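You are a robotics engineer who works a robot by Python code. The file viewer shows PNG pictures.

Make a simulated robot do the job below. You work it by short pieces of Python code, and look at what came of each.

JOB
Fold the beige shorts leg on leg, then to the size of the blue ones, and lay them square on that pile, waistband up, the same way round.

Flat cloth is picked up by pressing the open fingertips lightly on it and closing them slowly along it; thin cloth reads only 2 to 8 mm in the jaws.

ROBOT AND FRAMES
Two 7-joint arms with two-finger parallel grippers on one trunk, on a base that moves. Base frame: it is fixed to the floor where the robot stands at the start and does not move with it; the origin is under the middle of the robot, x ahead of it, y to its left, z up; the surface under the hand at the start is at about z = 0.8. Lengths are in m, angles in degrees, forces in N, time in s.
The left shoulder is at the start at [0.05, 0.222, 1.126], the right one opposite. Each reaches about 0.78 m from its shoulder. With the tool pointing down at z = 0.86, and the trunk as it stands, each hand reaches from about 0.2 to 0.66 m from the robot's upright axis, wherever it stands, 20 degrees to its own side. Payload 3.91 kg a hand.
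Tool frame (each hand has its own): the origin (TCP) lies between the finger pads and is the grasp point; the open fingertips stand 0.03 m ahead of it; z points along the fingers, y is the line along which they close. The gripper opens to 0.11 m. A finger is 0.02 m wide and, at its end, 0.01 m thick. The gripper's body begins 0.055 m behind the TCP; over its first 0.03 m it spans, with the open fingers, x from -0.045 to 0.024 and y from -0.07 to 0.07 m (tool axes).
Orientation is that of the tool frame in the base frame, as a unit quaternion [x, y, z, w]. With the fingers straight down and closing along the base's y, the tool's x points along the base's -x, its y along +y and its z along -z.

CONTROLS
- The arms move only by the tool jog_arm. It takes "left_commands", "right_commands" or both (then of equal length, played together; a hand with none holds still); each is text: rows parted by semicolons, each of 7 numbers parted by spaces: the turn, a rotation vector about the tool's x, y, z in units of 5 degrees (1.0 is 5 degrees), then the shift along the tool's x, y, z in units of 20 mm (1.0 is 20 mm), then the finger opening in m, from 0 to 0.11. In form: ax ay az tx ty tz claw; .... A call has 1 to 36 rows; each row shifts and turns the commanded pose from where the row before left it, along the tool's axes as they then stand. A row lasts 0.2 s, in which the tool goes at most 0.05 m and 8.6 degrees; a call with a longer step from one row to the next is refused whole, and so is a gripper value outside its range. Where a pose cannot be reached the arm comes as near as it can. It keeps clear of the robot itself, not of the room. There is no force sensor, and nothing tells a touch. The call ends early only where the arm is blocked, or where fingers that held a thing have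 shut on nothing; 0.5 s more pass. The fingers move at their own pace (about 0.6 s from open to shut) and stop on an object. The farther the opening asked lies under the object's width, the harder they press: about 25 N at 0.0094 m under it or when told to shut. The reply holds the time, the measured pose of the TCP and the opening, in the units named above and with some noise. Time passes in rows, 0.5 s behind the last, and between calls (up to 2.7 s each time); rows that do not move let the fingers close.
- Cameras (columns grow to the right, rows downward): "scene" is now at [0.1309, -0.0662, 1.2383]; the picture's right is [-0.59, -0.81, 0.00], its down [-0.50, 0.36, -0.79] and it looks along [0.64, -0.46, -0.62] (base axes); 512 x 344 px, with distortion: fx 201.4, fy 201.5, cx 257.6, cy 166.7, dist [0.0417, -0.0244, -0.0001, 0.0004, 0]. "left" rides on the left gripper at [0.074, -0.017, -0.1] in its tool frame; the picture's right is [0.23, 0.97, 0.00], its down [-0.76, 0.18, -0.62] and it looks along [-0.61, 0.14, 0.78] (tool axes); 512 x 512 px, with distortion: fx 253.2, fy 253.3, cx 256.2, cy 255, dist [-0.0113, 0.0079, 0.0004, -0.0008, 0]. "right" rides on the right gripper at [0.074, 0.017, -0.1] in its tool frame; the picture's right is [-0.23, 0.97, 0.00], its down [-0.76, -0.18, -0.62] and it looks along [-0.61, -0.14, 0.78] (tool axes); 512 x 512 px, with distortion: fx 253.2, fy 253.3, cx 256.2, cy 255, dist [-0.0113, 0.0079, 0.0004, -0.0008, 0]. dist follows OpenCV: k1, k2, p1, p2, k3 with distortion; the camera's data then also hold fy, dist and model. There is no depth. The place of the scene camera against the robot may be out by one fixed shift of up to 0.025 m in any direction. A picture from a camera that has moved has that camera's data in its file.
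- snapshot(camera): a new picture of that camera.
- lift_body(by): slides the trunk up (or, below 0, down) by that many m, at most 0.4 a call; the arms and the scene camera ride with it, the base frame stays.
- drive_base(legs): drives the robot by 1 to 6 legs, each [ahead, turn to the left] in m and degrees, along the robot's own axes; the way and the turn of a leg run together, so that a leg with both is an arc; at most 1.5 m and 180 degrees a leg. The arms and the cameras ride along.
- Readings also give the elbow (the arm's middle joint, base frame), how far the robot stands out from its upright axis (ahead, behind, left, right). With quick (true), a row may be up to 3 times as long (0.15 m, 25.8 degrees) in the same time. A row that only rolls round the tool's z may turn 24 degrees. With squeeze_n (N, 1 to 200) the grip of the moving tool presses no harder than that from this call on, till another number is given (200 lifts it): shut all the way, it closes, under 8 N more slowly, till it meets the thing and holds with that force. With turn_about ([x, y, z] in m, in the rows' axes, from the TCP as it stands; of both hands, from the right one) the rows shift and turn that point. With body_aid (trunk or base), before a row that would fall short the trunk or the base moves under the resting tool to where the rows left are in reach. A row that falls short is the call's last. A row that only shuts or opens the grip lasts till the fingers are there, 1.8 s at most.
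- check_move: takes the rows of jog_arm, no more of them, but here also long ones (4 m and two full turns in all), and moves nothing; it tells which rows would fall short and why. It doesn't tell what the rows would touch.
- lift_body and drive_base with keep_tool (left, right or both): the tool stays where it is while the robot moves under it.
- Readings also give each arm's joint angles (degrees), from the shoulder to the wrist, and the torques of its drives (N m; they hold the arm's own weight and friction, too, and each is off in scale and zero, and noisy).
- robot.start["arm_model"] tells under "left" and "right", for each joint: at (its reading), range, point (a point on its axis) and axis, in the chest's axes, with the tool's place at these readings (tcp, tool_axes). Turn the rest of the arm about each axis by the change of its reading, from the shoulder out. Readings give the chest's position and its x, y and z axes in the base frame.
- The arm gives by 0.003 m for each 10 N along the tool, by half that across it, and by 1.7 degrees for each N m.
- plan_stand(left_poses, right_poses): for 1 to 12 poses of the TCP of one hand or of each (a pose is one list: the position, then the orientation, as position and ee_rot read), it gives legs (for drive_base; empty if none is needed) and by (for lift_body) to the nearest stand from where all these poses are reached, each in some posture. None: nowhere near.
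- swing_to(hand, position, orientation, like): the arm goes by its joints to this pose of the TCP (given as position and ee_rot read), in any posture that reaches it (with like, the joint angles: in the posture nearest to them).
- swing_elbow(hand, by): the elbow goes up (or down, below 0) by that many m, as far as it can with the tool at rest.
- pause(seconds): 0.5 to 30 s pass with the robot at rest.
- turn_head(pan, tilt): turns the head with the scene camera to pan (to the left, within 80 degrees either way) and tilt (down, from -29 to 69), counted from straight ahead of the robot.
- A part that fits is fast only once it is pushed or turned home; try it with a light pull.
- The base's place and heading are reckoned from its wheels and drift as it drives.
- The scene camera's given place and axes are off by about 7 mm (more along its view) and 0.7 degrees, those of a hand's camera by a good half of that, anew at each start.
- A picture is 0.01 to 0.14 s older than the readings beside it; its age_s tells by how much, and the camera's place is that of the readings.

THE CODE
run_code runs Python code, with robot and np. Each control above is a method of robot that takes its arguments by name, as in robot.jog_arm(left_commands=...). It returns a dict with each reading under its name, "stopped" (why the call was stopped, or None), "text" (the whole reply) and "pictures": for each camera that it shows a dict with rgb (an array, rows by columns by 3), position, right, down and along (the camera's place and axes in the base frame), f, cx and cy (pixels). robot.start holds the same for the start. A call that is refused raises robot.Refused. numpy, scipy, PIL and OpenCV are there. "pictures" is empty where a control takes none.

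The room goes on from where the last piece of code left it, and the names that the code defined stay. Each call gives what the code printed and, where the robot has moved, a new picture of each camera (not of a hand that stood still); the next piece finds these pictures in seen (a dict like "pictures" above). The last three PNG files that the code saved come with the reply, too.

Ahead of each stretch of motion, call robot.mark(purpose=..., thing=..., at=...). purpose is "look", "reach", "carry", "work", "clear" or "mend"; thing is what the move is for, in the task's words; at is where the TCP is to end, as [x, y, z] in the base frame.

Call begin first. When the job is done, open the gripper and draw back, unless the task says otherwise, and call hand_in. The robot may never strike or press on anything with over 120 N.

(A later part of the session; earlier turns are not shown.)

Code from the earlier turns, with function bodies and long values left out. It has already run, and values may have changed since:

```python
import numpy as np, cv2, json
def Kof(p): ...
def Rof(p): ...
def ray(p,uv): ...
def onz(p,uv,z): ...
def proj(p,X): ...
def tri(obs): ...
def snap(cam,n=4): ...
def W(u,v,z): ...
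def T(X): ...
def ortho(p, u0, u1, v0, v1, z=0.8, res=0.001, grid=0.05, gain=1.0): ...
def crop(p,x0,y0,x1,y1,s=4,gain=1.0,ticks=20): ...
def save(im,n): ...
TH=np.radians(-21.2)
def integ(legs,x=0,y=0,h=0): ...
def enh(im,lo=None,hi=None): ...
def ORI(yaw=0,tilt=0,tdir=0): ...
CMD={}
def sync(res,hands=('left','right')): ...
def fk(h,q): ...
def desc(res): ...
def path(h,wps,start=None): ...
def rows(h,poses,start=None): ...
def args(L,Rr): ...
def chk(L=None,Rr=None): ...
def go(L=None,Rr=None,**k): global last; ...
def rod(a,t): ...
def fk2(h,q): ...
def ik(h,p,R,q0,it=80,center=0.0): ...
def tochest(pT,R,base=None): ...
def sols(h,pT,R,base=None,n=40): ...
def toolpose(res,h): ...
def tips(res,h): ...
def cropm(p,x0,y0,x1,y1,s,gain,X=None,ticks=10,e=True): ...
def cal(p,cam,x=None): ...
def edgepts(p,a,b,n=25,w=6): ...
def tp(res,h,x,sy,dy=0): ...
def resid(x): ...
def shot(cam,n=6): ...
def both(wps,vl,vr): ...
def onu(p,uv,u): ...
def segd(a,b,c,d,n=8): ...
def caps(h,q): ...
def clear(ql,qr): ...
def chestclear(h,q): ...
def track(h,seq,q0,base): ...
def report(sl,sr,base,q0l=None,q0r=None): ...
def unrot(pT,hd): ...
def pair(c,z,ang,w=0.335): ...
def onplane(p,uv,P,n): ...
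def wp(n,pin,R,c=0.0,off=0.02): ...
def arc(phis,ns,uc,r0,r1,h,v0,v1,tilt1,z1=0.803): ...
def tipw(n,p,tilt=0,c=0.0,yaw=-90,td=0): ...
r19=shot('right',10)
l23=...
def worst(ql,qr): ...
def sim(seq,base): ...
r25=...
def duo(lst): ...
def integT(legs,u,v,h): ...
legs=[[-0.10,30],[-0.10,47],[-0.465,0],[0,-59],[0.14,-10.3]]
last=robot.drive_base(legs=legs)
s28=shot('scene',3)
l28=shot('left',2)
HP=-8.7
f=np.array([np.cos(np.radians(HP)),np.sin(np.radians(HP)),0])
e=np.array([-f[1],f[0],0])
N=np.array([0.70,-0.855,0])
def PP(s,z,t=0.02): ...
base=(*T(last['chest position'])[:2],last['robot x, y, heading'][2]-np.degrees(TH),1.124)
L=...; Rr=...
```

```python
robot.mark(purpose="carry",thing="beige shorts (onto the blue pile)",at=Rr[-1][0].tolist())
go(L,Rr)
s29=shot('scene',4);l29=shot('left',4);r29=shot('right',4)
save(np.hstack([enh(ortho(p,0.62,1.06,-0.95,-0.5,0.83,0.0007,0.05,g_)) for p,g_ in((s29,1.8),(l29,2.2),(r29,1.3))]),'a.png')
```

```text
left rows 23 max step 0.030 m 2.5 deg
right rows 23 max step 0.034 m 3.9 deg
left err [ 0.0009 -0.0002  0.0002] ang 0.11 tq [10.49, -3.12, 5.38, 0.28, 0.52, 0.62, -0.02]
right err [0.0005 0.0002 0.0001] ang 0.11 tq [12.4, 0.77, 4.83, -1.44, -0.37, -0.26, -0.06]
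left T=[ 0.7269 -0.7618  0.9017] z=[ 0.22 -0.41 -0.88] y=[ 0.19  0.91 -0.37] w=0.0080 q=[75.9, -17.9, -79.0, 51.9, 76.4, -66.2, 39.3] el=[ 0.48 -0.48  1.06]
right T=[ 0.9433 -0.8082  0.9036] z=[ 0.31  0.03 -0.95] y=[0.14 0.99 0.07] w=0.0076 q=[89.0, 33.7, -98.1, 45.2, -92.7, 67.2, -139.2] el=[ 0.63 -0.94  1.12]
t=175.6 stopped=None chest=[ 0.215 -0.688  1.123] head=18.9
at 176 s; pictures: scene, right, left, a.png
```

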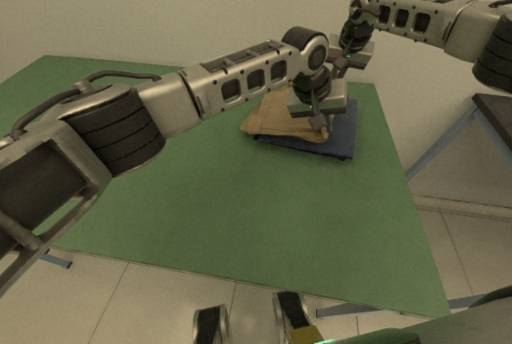

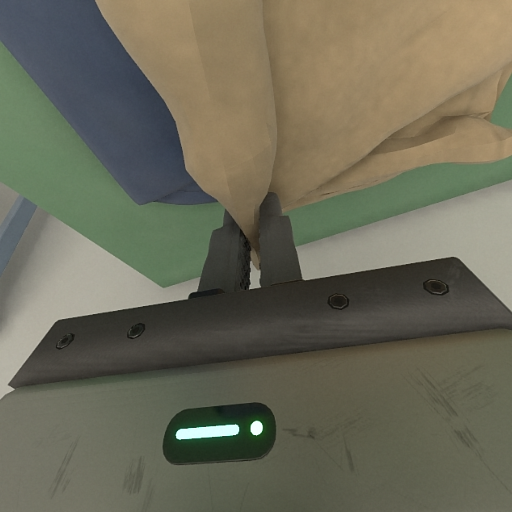

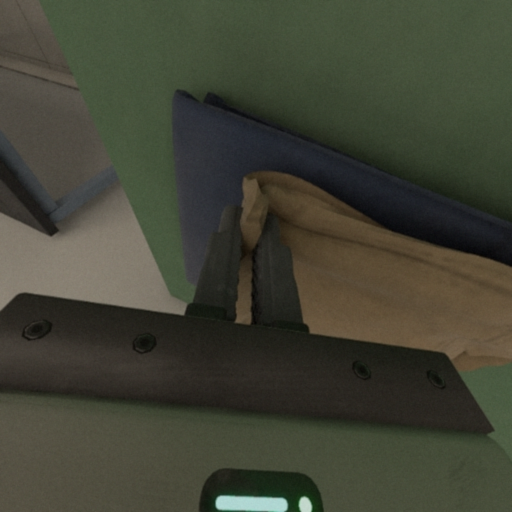

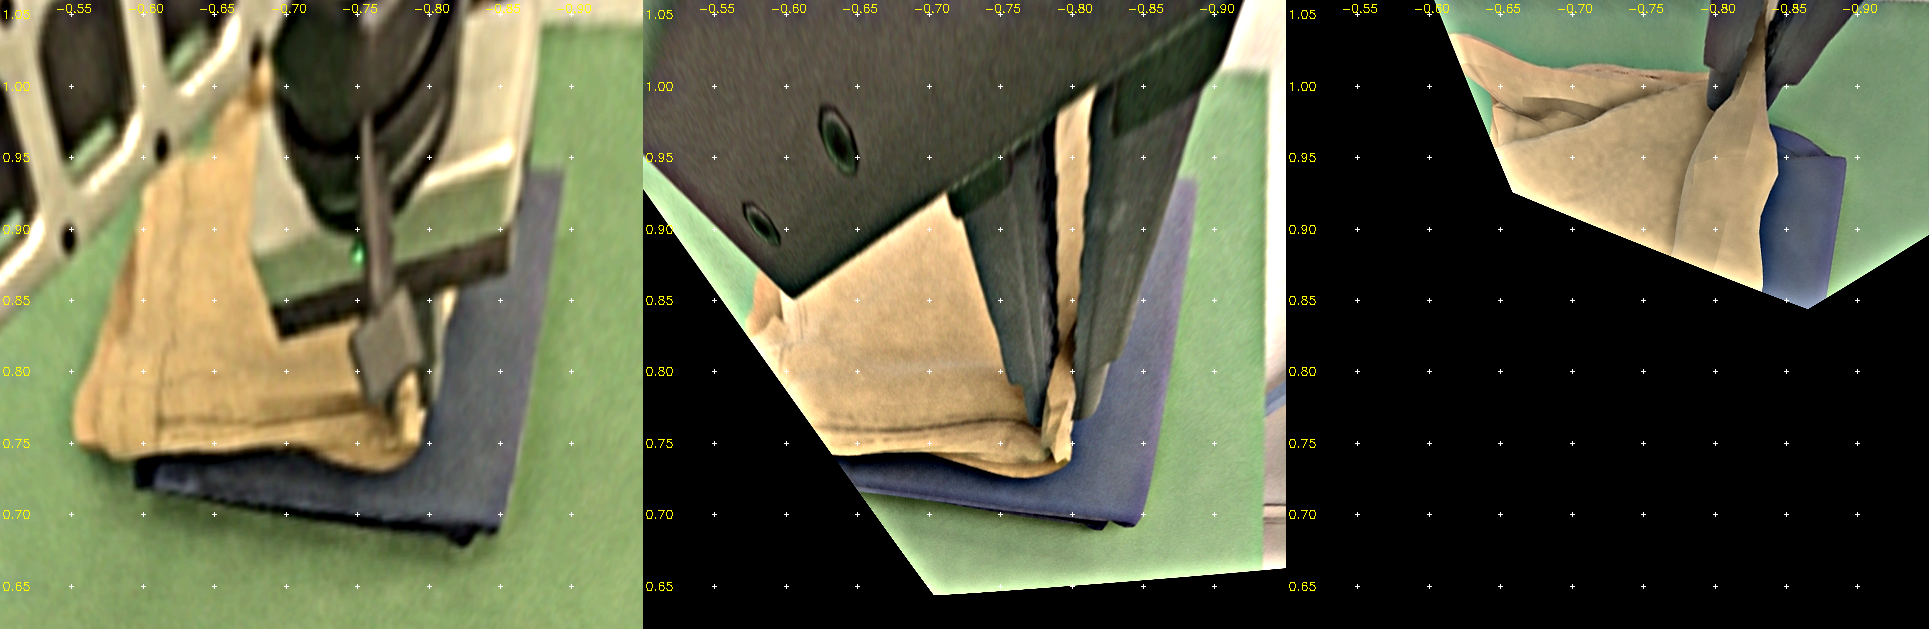

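```python
robot.mark(purpose="carry",thing="beige shorts (onto the blue pile)",at=W(*PP(0.033,0.865,0.235)).tolist())
last=robot.drive_base(legs=[[0.015,-14]],keep_tool='both');desc(last);sync(last)
base=(*T(last['chest position'])[:2],last['robot x, y, heading'][2]-np.degrees(TH),1.124)
L,Rr=duo([(5,PP(0.05,0.855,0.015),HP,ORI(HP,20,-45),ORI(HP,24,8),0),(9,PP(0.033,0.84,0.012),HP,ORI(HP,17,-38),ORI(HP,23,8),0)])
x=chk(L,Rr)
report([(T(p),R) for p,R,c in L[2::3]],[(T(p),R) for p,R,c in Rr[2::3]],base)
s30=shot('scene',4);l30=shot('left',3)
save(np.hstack([enh(ortho(p,0.62,1.06,-0.95,-0.5,0.82,0.0006,0.05,g_)) for p,g_ in((s30,1.8),(l30,2.2))]),'a.png')
```

```text
left T=[ 0.7268 -0.7599  0.9012] z=[ 0.22 -0.42 -0.88] y=[ 0.2   0.91 -0.38] w=0.0080 q=[75.5, -0.3, -80.4, 71.8, 73.2, -66.3, 53.0] el=[ 0.53 -0.44  1.05]
right T=[ 0.9433 -0.8074  0.9036] z=[ 0.31  0.03 -0.95] y=[0.14 0.99 0.07] w=0.0076 q=[87.0, 9.4, -95.2, 19.1, -89.9, 67.7, -152.4] el=[ 0.61 -0.88  1.11]
t=179.3 stopped=None chest=[ 0.226 -0.685  1.124] head=8.3
left rows 9 max step 0.012 m 2.8 deg
right rows 9 max step 0.011 m 1.7 deg
every row is in reach
L [ 77.  -7. -84.  67.  71. -69.  57.] 0.000 R [  86.   21.  -93.   40.  -97.   63. -142.] 0.000 arms 0.045 chest 0.148 0.202
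L [ 78. -15. -87.  60.  69. -72.  58.] 0.000 R [  84.   28.  -93.   48.  -99.   60. -139.] 0.000 arms 0.041 chest 0.137 0.215
L [ 77. -19. -87.  54.  68. -73.  57.] 0.000 R [  83.   29.  -93.   49.  -99.   59. -140.] 0.000 arms 0.041 chest 0.128 0.217
at 180 s; pictures: scene, a.png
```

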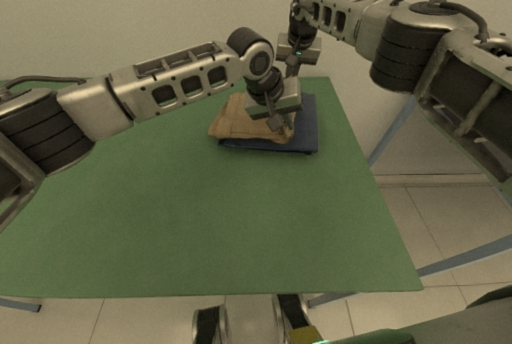

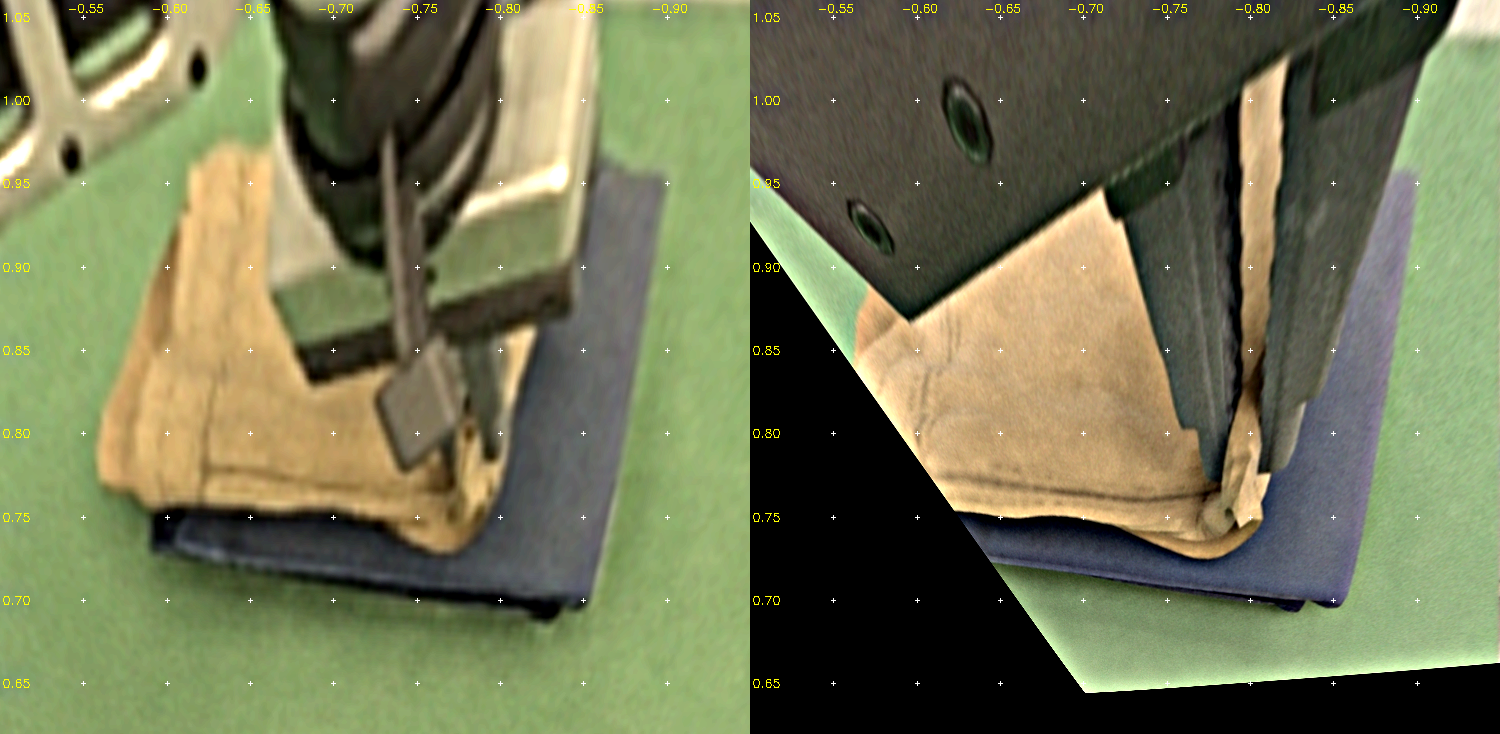

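```python
L,Rr=duo([(5,PP(0.052,0.856,0.015),HP,ORI(HP,20,-45),ORI(HP,24,8),0),(9,PP(0.035,0.84,0.013),HP,ORI(HP,17,-38),ORI(HP,23,8),0)])
go(L,Rr)
s31=shot('scene',4);l31=shot('left',3);r31=shot('right',3)
save(np.hstack([enh(ortho(p,0.62,1.06,-0.95,-0.5,0.83,0.0007,0.05,g_)) for p,g_ in((s31,1.8),(l31,2.2),(r31,1.3))]),'a.png')
```

```text
left rows 9 max step 0.011 m 2.8 deg
right rows 9 max step 0.011 m 1.7 deg
left err [-0.0001  0.0008  0.0012] ang 0.64 tq [9.21, -4.79, 4.94, 0.05, 0.71, 0.39, 0.01]
right err [-0.0001  0.0011  0.0011] ang 0.50 tq [11.51, 2.96, 3.66, -1.21, -0.53, 0.11, -0.05]
left T=[ 0.7112 -0.8162  0.8699] z=[ 0.24 -0.18 -0.95] y=[ 0.17  0.98 -0.14] w=0.0084 q=[77.3, -18.6, -87.5, 54.8, 67.9, -73.3, 57.3] el=[ 0.53 -0.53  1.06]
right T=[ 0.9259 -0.8564  0.8687] z=[ 0.39  0.06 -0.92] y=[0.12 0.99 0.12] w=0.0080 q=[84.7, 28.7, -97.9, 47.9, -94.8, 57.5, -140.8] el=[ 0.59 -0.98  1.1 ]
t=184.9 stopped=None chest=[ 0.226 -0.684  1.124] head=8.3
at 185 s; pictures: scene, right, left, a.png
```

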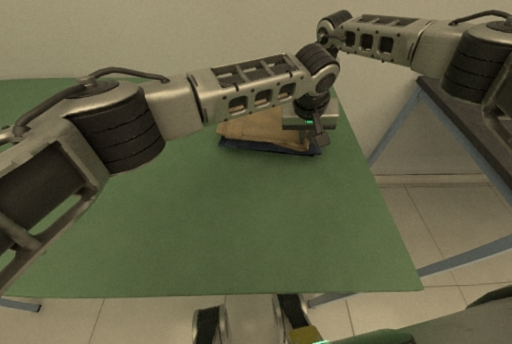

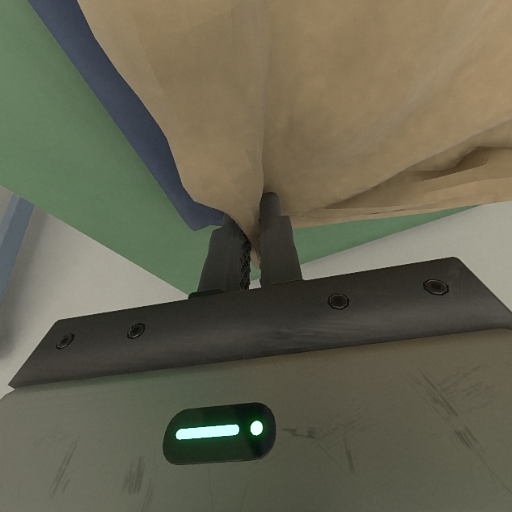

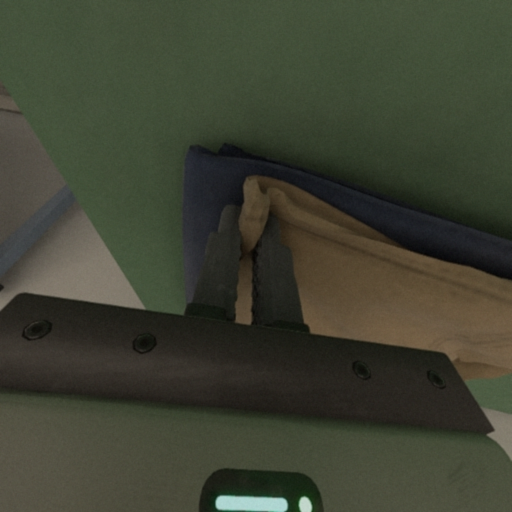

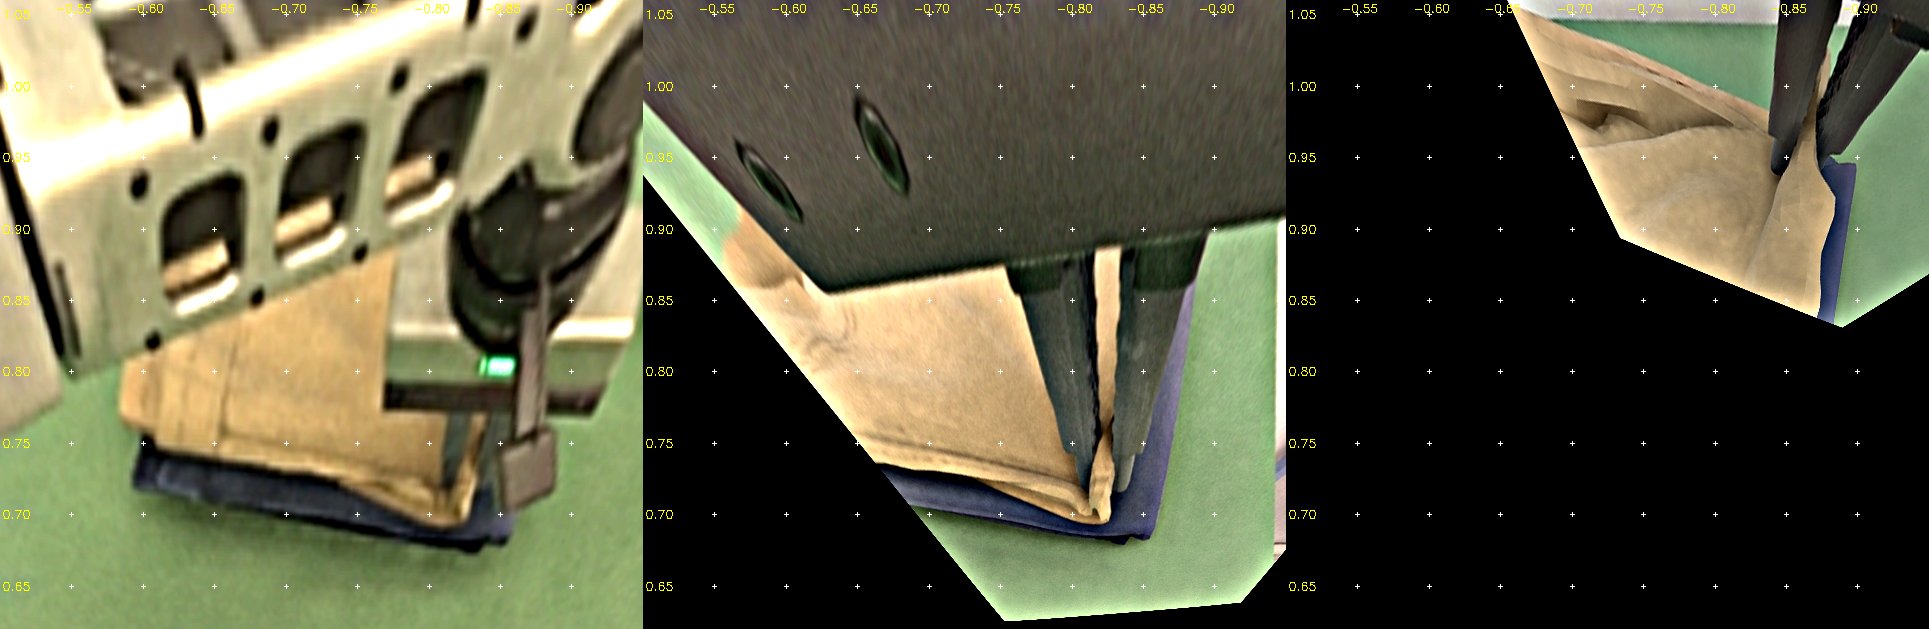

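```python
Ra=ORI(HP,19,-48);Rb=ORI(HP,23,10)
L=path('left',[wp(4,PP(0.016,0.848,0.013),Ra,0.048,0.03),wp(9,PP(0.014,0.91,0.008),ORI(HP,25,-50),0.055,0.03),wp(14,(0.68,-0.73,0.97),ORI(-22,24,-35),0.08,0.03),wp(22,(0.62,-0.55,1.02),ORI(-40,20,-25),0.11,0.03)])
Rr=path('right',[wp(4,PP(0.016,0.846,0.235),Rb,0.048,0.03),wp(9,PP(0.010,0.91,0.23),ORI(HP,25,10),0.055,0.03),wp(14,(0.86,-0.93,0.98),ORI(0,24,10),0.08,0.03),wp(22,(0.66,-0.96,1.04),ORI(12,20,20),0.11,0.03)])
x=chk(L,Rr)
report([(T(p),R) for p,R,c in L[3::4]],[(T(p),R) for p,R,c in Rr[3::4]],base)
if 'every row' in x['text']:
    robot.mark(purpose="clear",thing="beige shorts (on the blue pile)",at=L[-1][0].tolist())
    go(L,Rr)
```

```text
left rows 22 max step 0.032 m 3.6 deg
right rows 22 max step 0.035 m 2.1 deg
every row is in reach
L [ 77. -20. -86.  53.  70. -71.  56.] 0.000 R [  83.   32.  -93.   50.  -98.   59. -142.] 0.000 arms 0.041 chest 0.127 0.223
L [ 82. -15. -85.  63.  72. -71.  62.] 0.000 R [  88.   36.  -92.   57.  -98.   63. -140.] 0.000 arms 0.044 chest 0.140 0.232
L [ 91.  -3. -86.  82.  76. -74.  62.] 0.000 R [  95.   46.  -92.   71.  -98.   70. -141.] 0.000 arms 0.077 chest 0.159 0.253
L [100.  16. -88. 103.  84. -77.  53.] 0.000 R [ 101.   62.  -89.   94.  -95.   79. -144.] 0.000 arms 0.177 chest 0.152 0.269
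L [106.  36. -88. 117.  92. -81.  36.] 0.000 R [ 104.   80.  -81.  118.  -87.   91. -144.] 0.000 arms 0.253 chest 0.140 0.205
left rows 22 max step 0.032 m 3.6 deg
right rows 22 max step 0.035 m 2.1 deg
left err [-0.0003 -0.0001  0.0004] ang 0.23 tq [9.38, -0.93, 5.95, -2.17, -0.19, 0.16, -0.04]
right err [ 0.0002 -0.0002  0.0001] ang 0.21 tq [5.02, -2.97, 6.63, -1.3, -0.16, -0.41, 0.01]
left T=[ 0.6104 -0.5458  1.0486] z=[ 0.31 -0.15 -0.94] y=[0.63 0.77 0.09] w=0.1098 q=[93.1, 37.8, -72.0, 119.4, 86.9, -92.6, 32.9] el=[ 0.46 -0.26  1.14]
right T=[ 0.6505 -0.9637  1.0683] z=[ 0.32  0.12 -0.94] y=[-0.21  0.98  0.05] w=0.1098 q=[110.7, 83.1, -85.7, 121.8, -83.8, 92.1, -143.9] el=[ 0.4  -1.18  1.14]
t=189.9 stopped=None chest=[ 0.226 -0.685  1.124] head=8.3
at 190 s; pictures: scene, right, left
```

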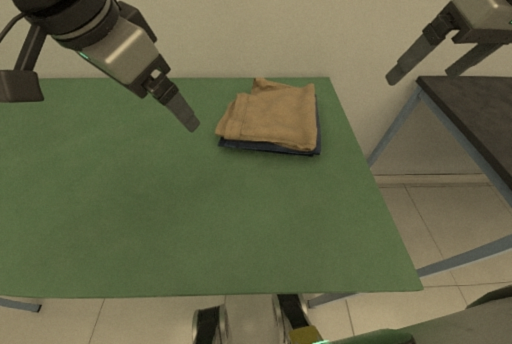

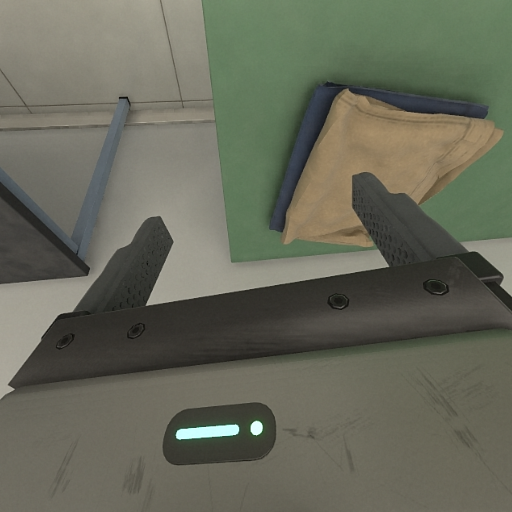

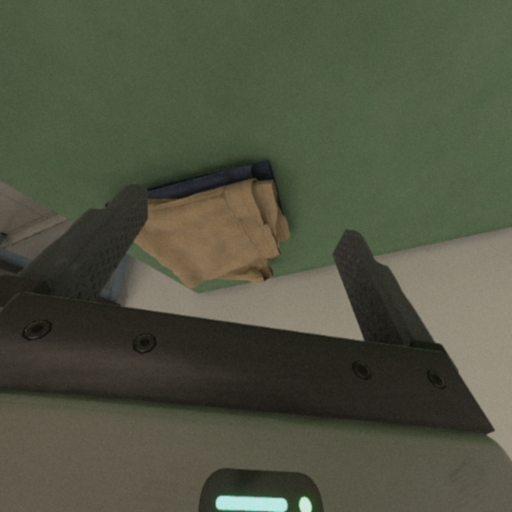

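```python
s32=shot('scene',20);l32=shot('left',14);r32=shot('right',10)
save(cropm(s32,205,68,335,165,11,1.8),'a.png')
save(cropm(l32,120,150,305,300,7,2.3),'b.png')
save(cropm(r32,260,70,512,260,6,1.35),'c.png')
```

```text
at 190 s; pictures: a.png, b.png, c.png
```

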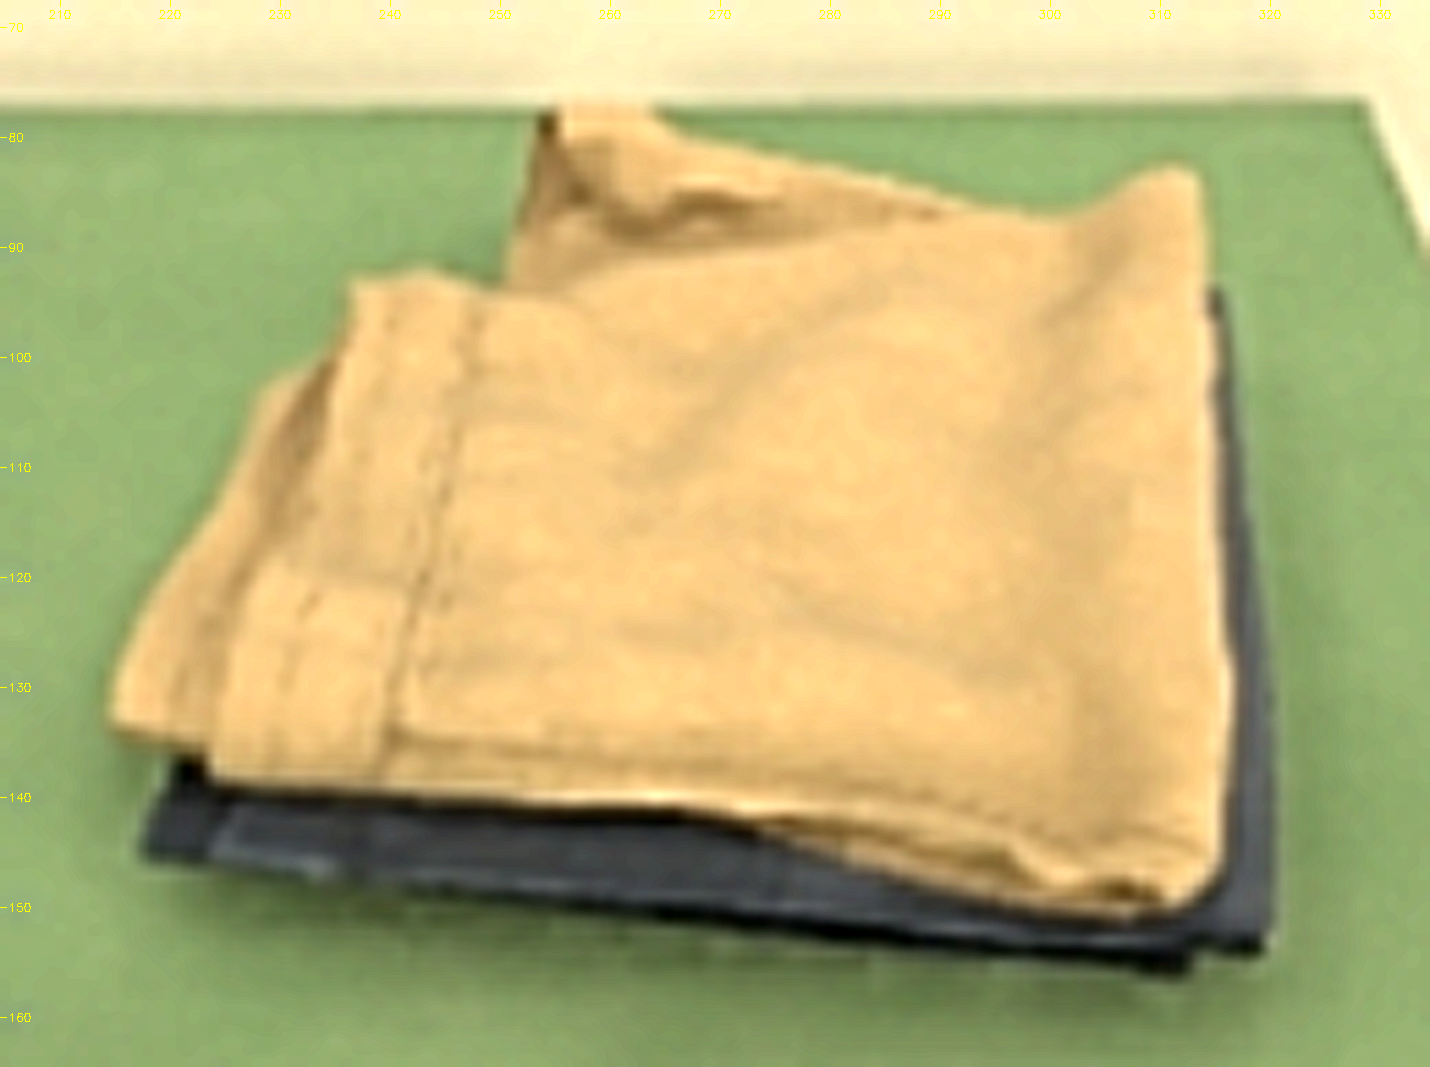

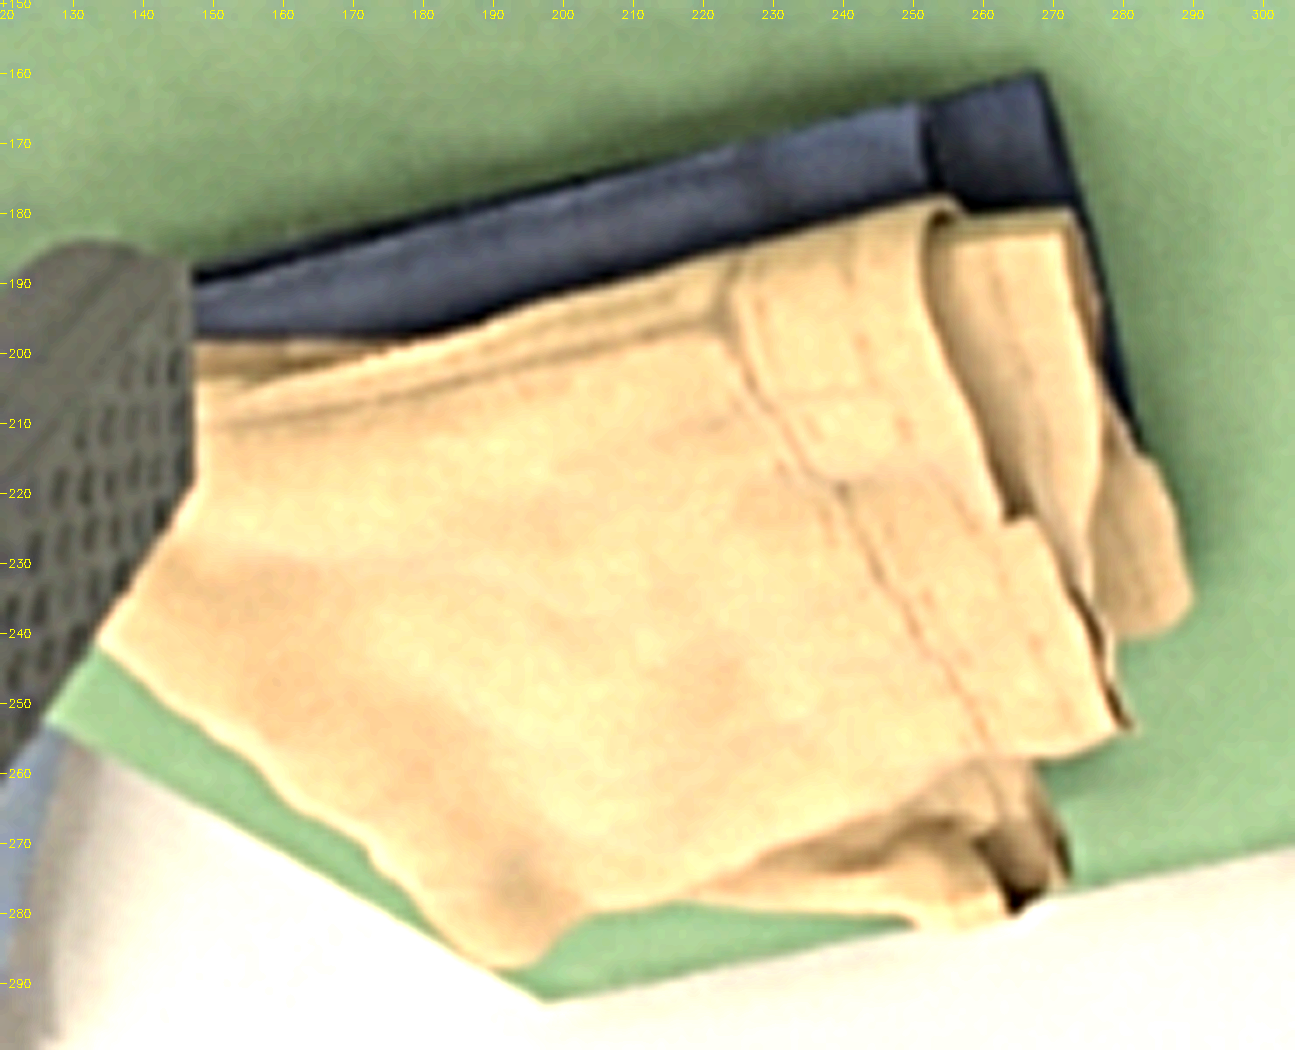

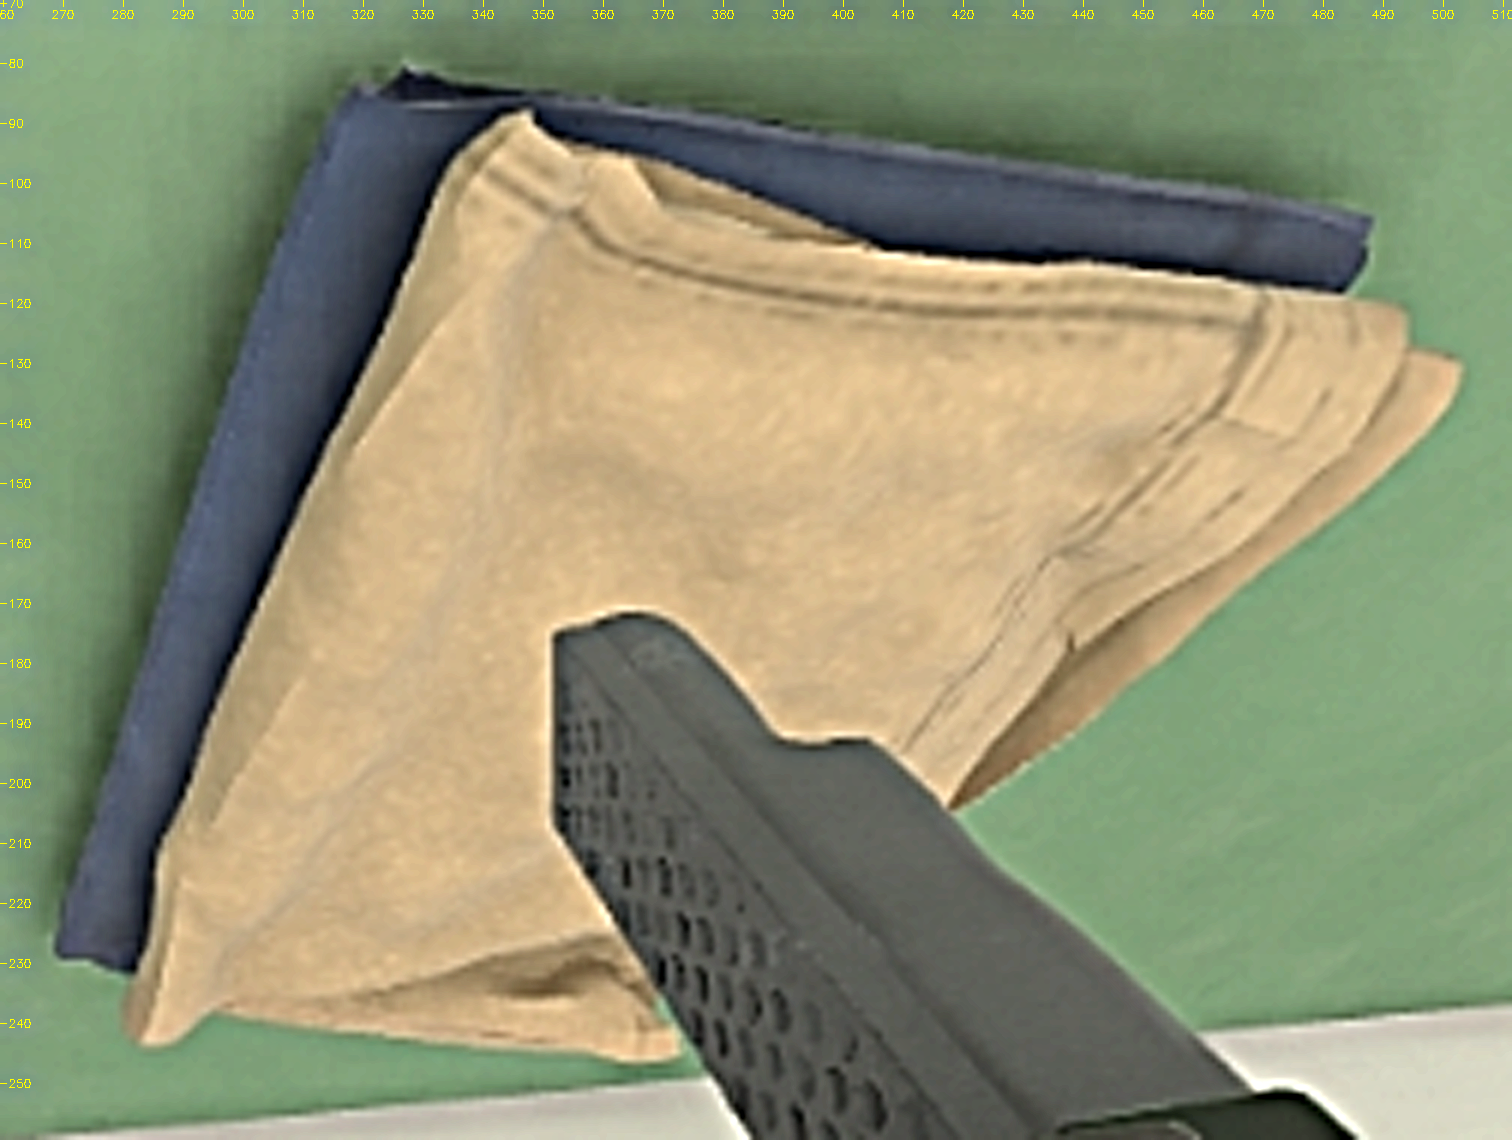

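```python
Q={'blue waist near':[(s32,(223.5,145)),(l32,(250.5,164.5)),(r32,(488,106))],
'blue fold near':[(s32,(319.5,152.5)),(r32,(318,85))],
'blue fold far':[(s32,(315.7,93.7)),(r32,(268.7,229))],
'waist near outer':[(s32,(223.5,138)),(l32,(252,179)),(r32,(494,122))],
'waist near inner':[(s32,(214.5,133)),(l32,(272,181)),(r32,(503,130))],
'waist far top':[(s32,(236.5,93.3)),(l32,(281.5,254))],
'waist far low':[(s32,(228.5,102.5)),(l32,(289.5,237))],
'seam/band':[(s32,(240,134.5)),(l32,(222.5,195.5)),(r32,(468,123.5))],
'fold near':[(s32,(312,149)),(r32,(346.5,89))],
'fold far':[(s32,(312,83)),(l32,(191,287.5)),(r32,(284,243.5))],
'hem top':[(s32,(254.5,77)),(l32,(264,281)),(r32,(373,245))],
'band mid':[(s32,(243,120)),(l32,(240,219)),(r32,(437,161.5))]}
for k,o in Q.items():
    X,e_=tri(o);X=T(X);d=X-N
    print('%-18s'%k,X.round(3),'across %.3f along %.3f'%(d@f,d@e),np.round(e_,3))
for nm,p in(('waist far',(0.918,-0.625,0)),('hem',(0.995,-0.71,0)),('fold far',(0.956,-0.898,0)),('waist near',(0.733,-0.593,0))):
    d=np.array(p)-N;print('blue before',nm,'across %.3f along %.3f'%(d@f,d@e))
save(np.hstack([enh(ortho(p,0.62,1.08,-0.95,-0.52,0.845,0.0007,0.05,g_)) for p,g_ in((s32,1.7),(l32,2.1),(r32,1.3))]),'a.png')
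```

```text
blue waist near    [ 0.729 -0.606  0.82 ] across -0.009 along 0.250 [0.001 0.001 0.001]
blue fold near     [ 0.69  -0.857  0.823] across -0.009 along -0.003 [0.001 0.001]
blue fold far      [ 0.954 -0.904  0.82 ] across 0.259 along -0.010 [0.001 0.001]
waist near outer   [ 0.736 -0.607  0.842] across -0.002 along 0.250 [0.002 0.001 0.002]
waist near inner   [ 0.749 -0.584  0.845] across 0.008 along 0.276 [0.001 0.001 0.   ]
waist far top      [ 0.924 -0.639  0.849] across 0.188 along 0.247 [0. 0.]
waist far low      [ 0.902 -0.613  0.831] across 0.163 along 0.270 [0. 0.]
seam/band          [ 0.733 -0.653  0.853] across 0.002 along 0.205 [0.001 0.001 0.002]
fold near          [ 0.685 -0.831  0.844] across -0.018 along 0.022 [0. 0.]
fold far           [ 0.95  -0.88   0.861] across 0.251 along 0.013 [0.001 0.001 0.   ]
hem top            [ 0.967 -0.698  0.876] across 0.240 along 0.196 [0.001 0.    0.001]
band mid           [ 0.792 -0.659  0.851] across 0.061 along 0.208 [0.001 0.001 0.001]
blue before waist far across 0.181 along 0.260
blue before hem across 0.270 along 0.188
blue before fold far across 0.260 along -0.004
blue before waist near across -0.007 along 0.264
at 190 s; pictures: a.png
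```

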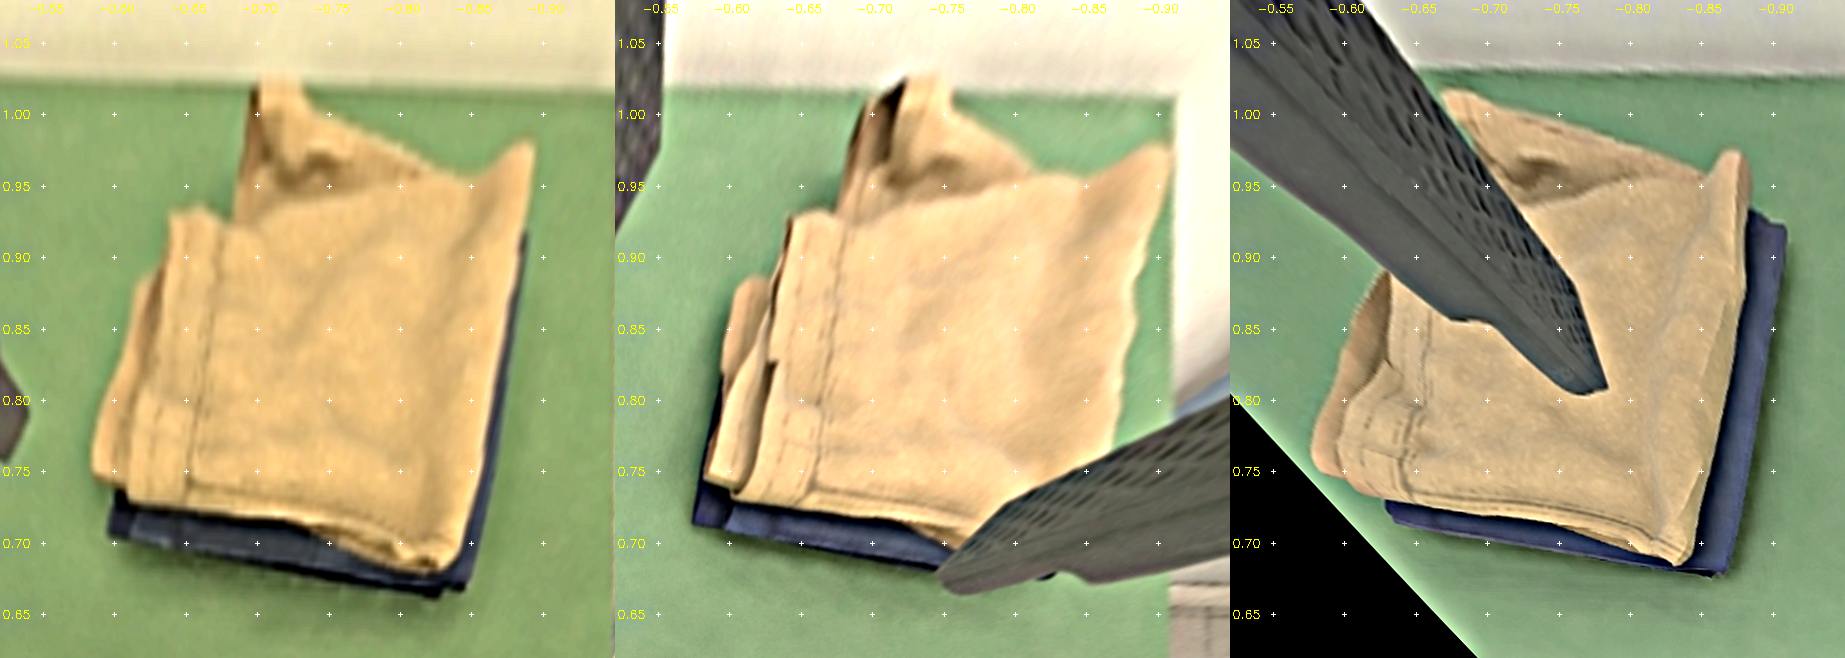

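```python
save(np.hstack([cropm(r29,380,80,512,200,6,1.3),cropm(r25,350,50,470,170,6,1.3)]),'a.png')
l32=shot('left',40)
save(np.hstack([cropm(l32,235,250,285,292,16,2.3),cropm(l23,170,235,220,287,16,2.3)[:672]]),'b.png')
```

```text
at 190 s; pictures: a.png, b.png
```

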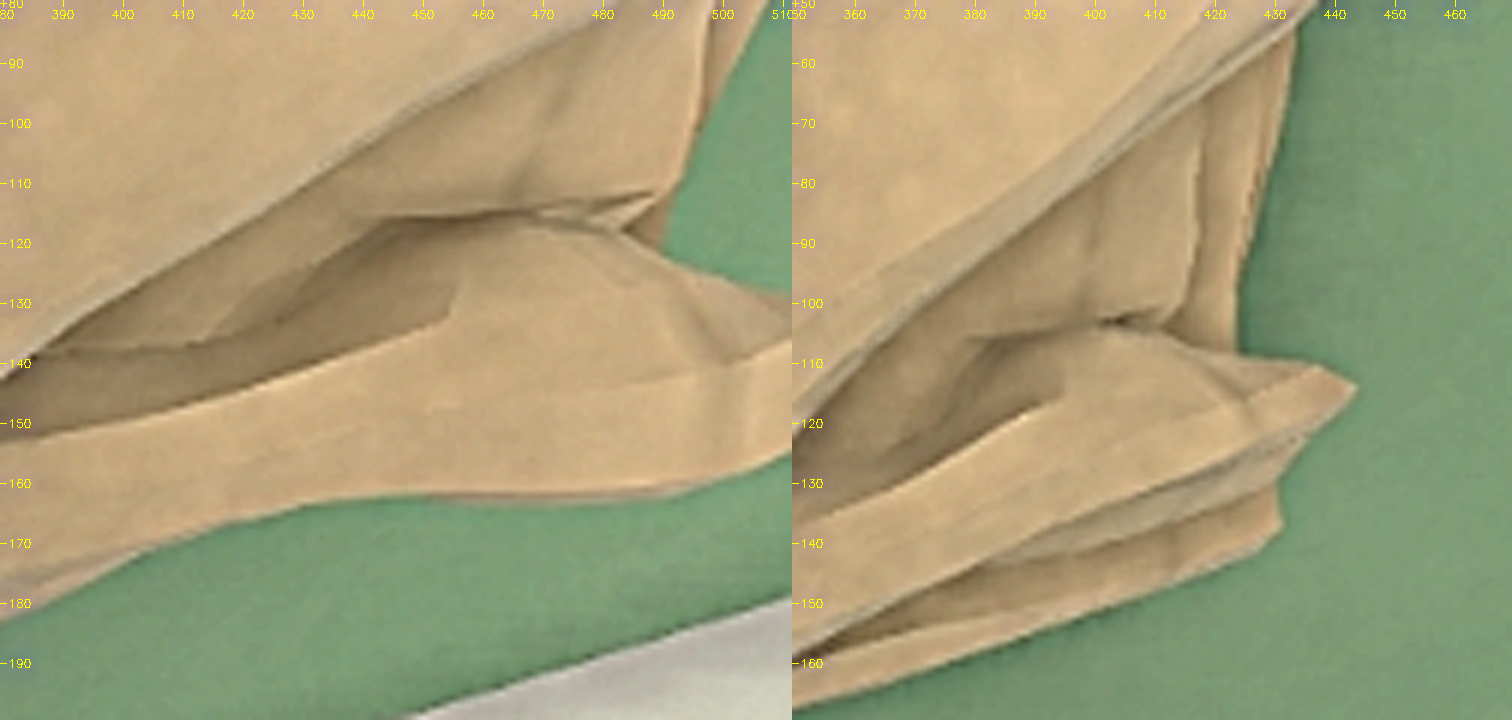

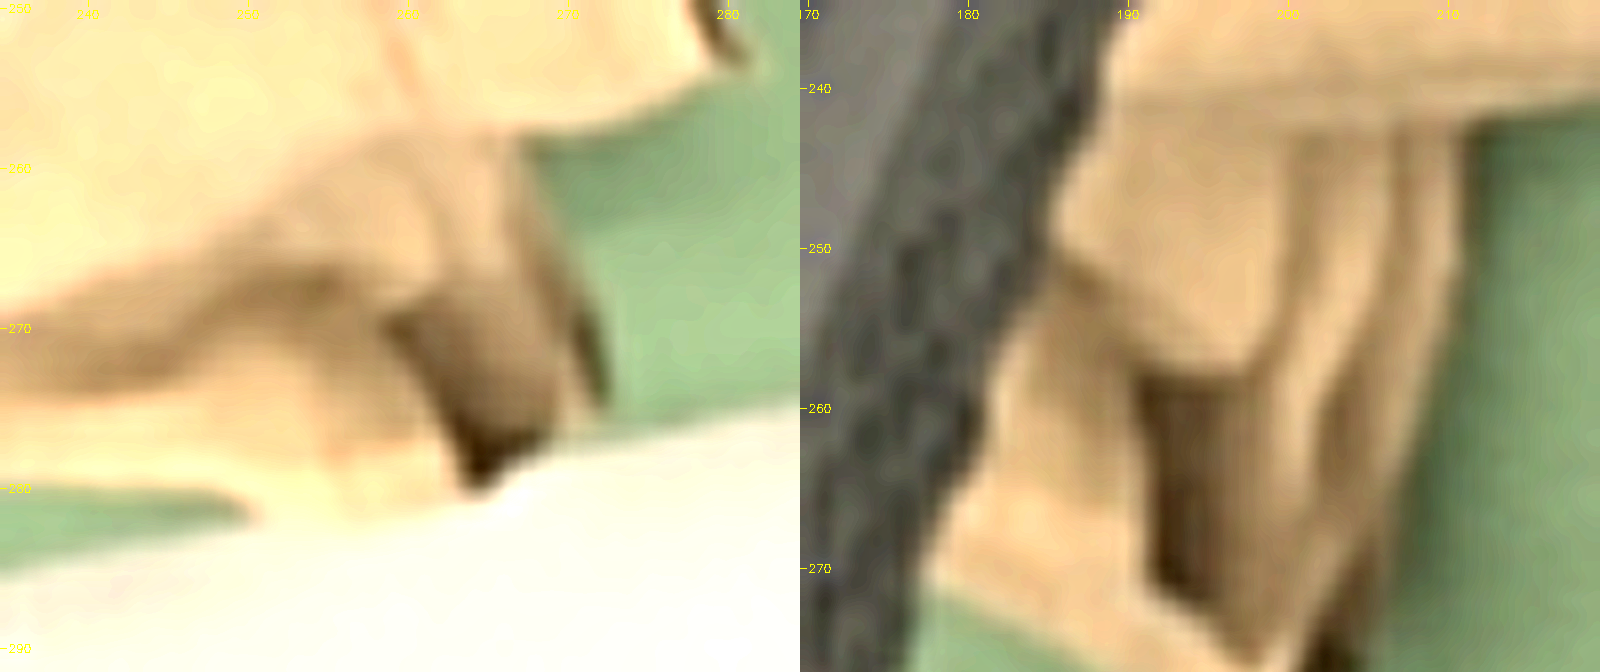

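```python
Rs=ORI(HP,33,10)
Rr=path('right',[wp(8,(0.83,-0.84,0.985),ORI(0,27,14),0.06,0.03),wp(15,PP(0.168,0.90,0.215),Rs,0.025,0.03)])
x=chk(None,Rr)
if 'every row' in x['text']:
    robot.mark(purpose="mend",thing="beige shorts (curled hem corner)",at=Rr[-1][0].tolist())
    go(None,Rr)
    r33=shot('right',6)
    save(cropm(r33,140,40,400,260,5,1.3,X=[W(*PP(0.196,0.876,0.24)),W(*PP(0.168,0.84,0.215)),W(*PP(0.168,0.83,0.28))]),'a.png')
```

```text
right rows 15 max step 0.035 m 2.3 deg
every row is in reach
right rows 15 max step 0.035 m 2.3 deg
right err [ 0.0006  0.0002 -0.0001] ang 0.36 tq [13.04, -0.03, 6.47, -0.96, -0.17, -0.46, -0.09]
left T=[ 0.6105 -0.5463  1.0485] z=[ 0.31 -0.15 -0.94] y=[0.63 0.77 0.09] w=0.1098 q=[93.2, 37.7, -72.0, 119.3, 87.0, -92.7, 33.0] el=[ 0.46 -0.26  1.14]
right T=[ 0.9225 -0.7241  0.9251] z=[ 0.53  0.1  -0.84] y=[0.1  0.98 0.17] w=0.0251 q=[89.6, 18.5, -98.1, 55.3, -107.2, 57.0, -119.1] el=[ 0.6  -0.93  1.12]
t=193.4 stopped=None chest=[ 0.226 -0.685  1.123] head=8.3
at 193 s; pictures: scene, right, a.png
```

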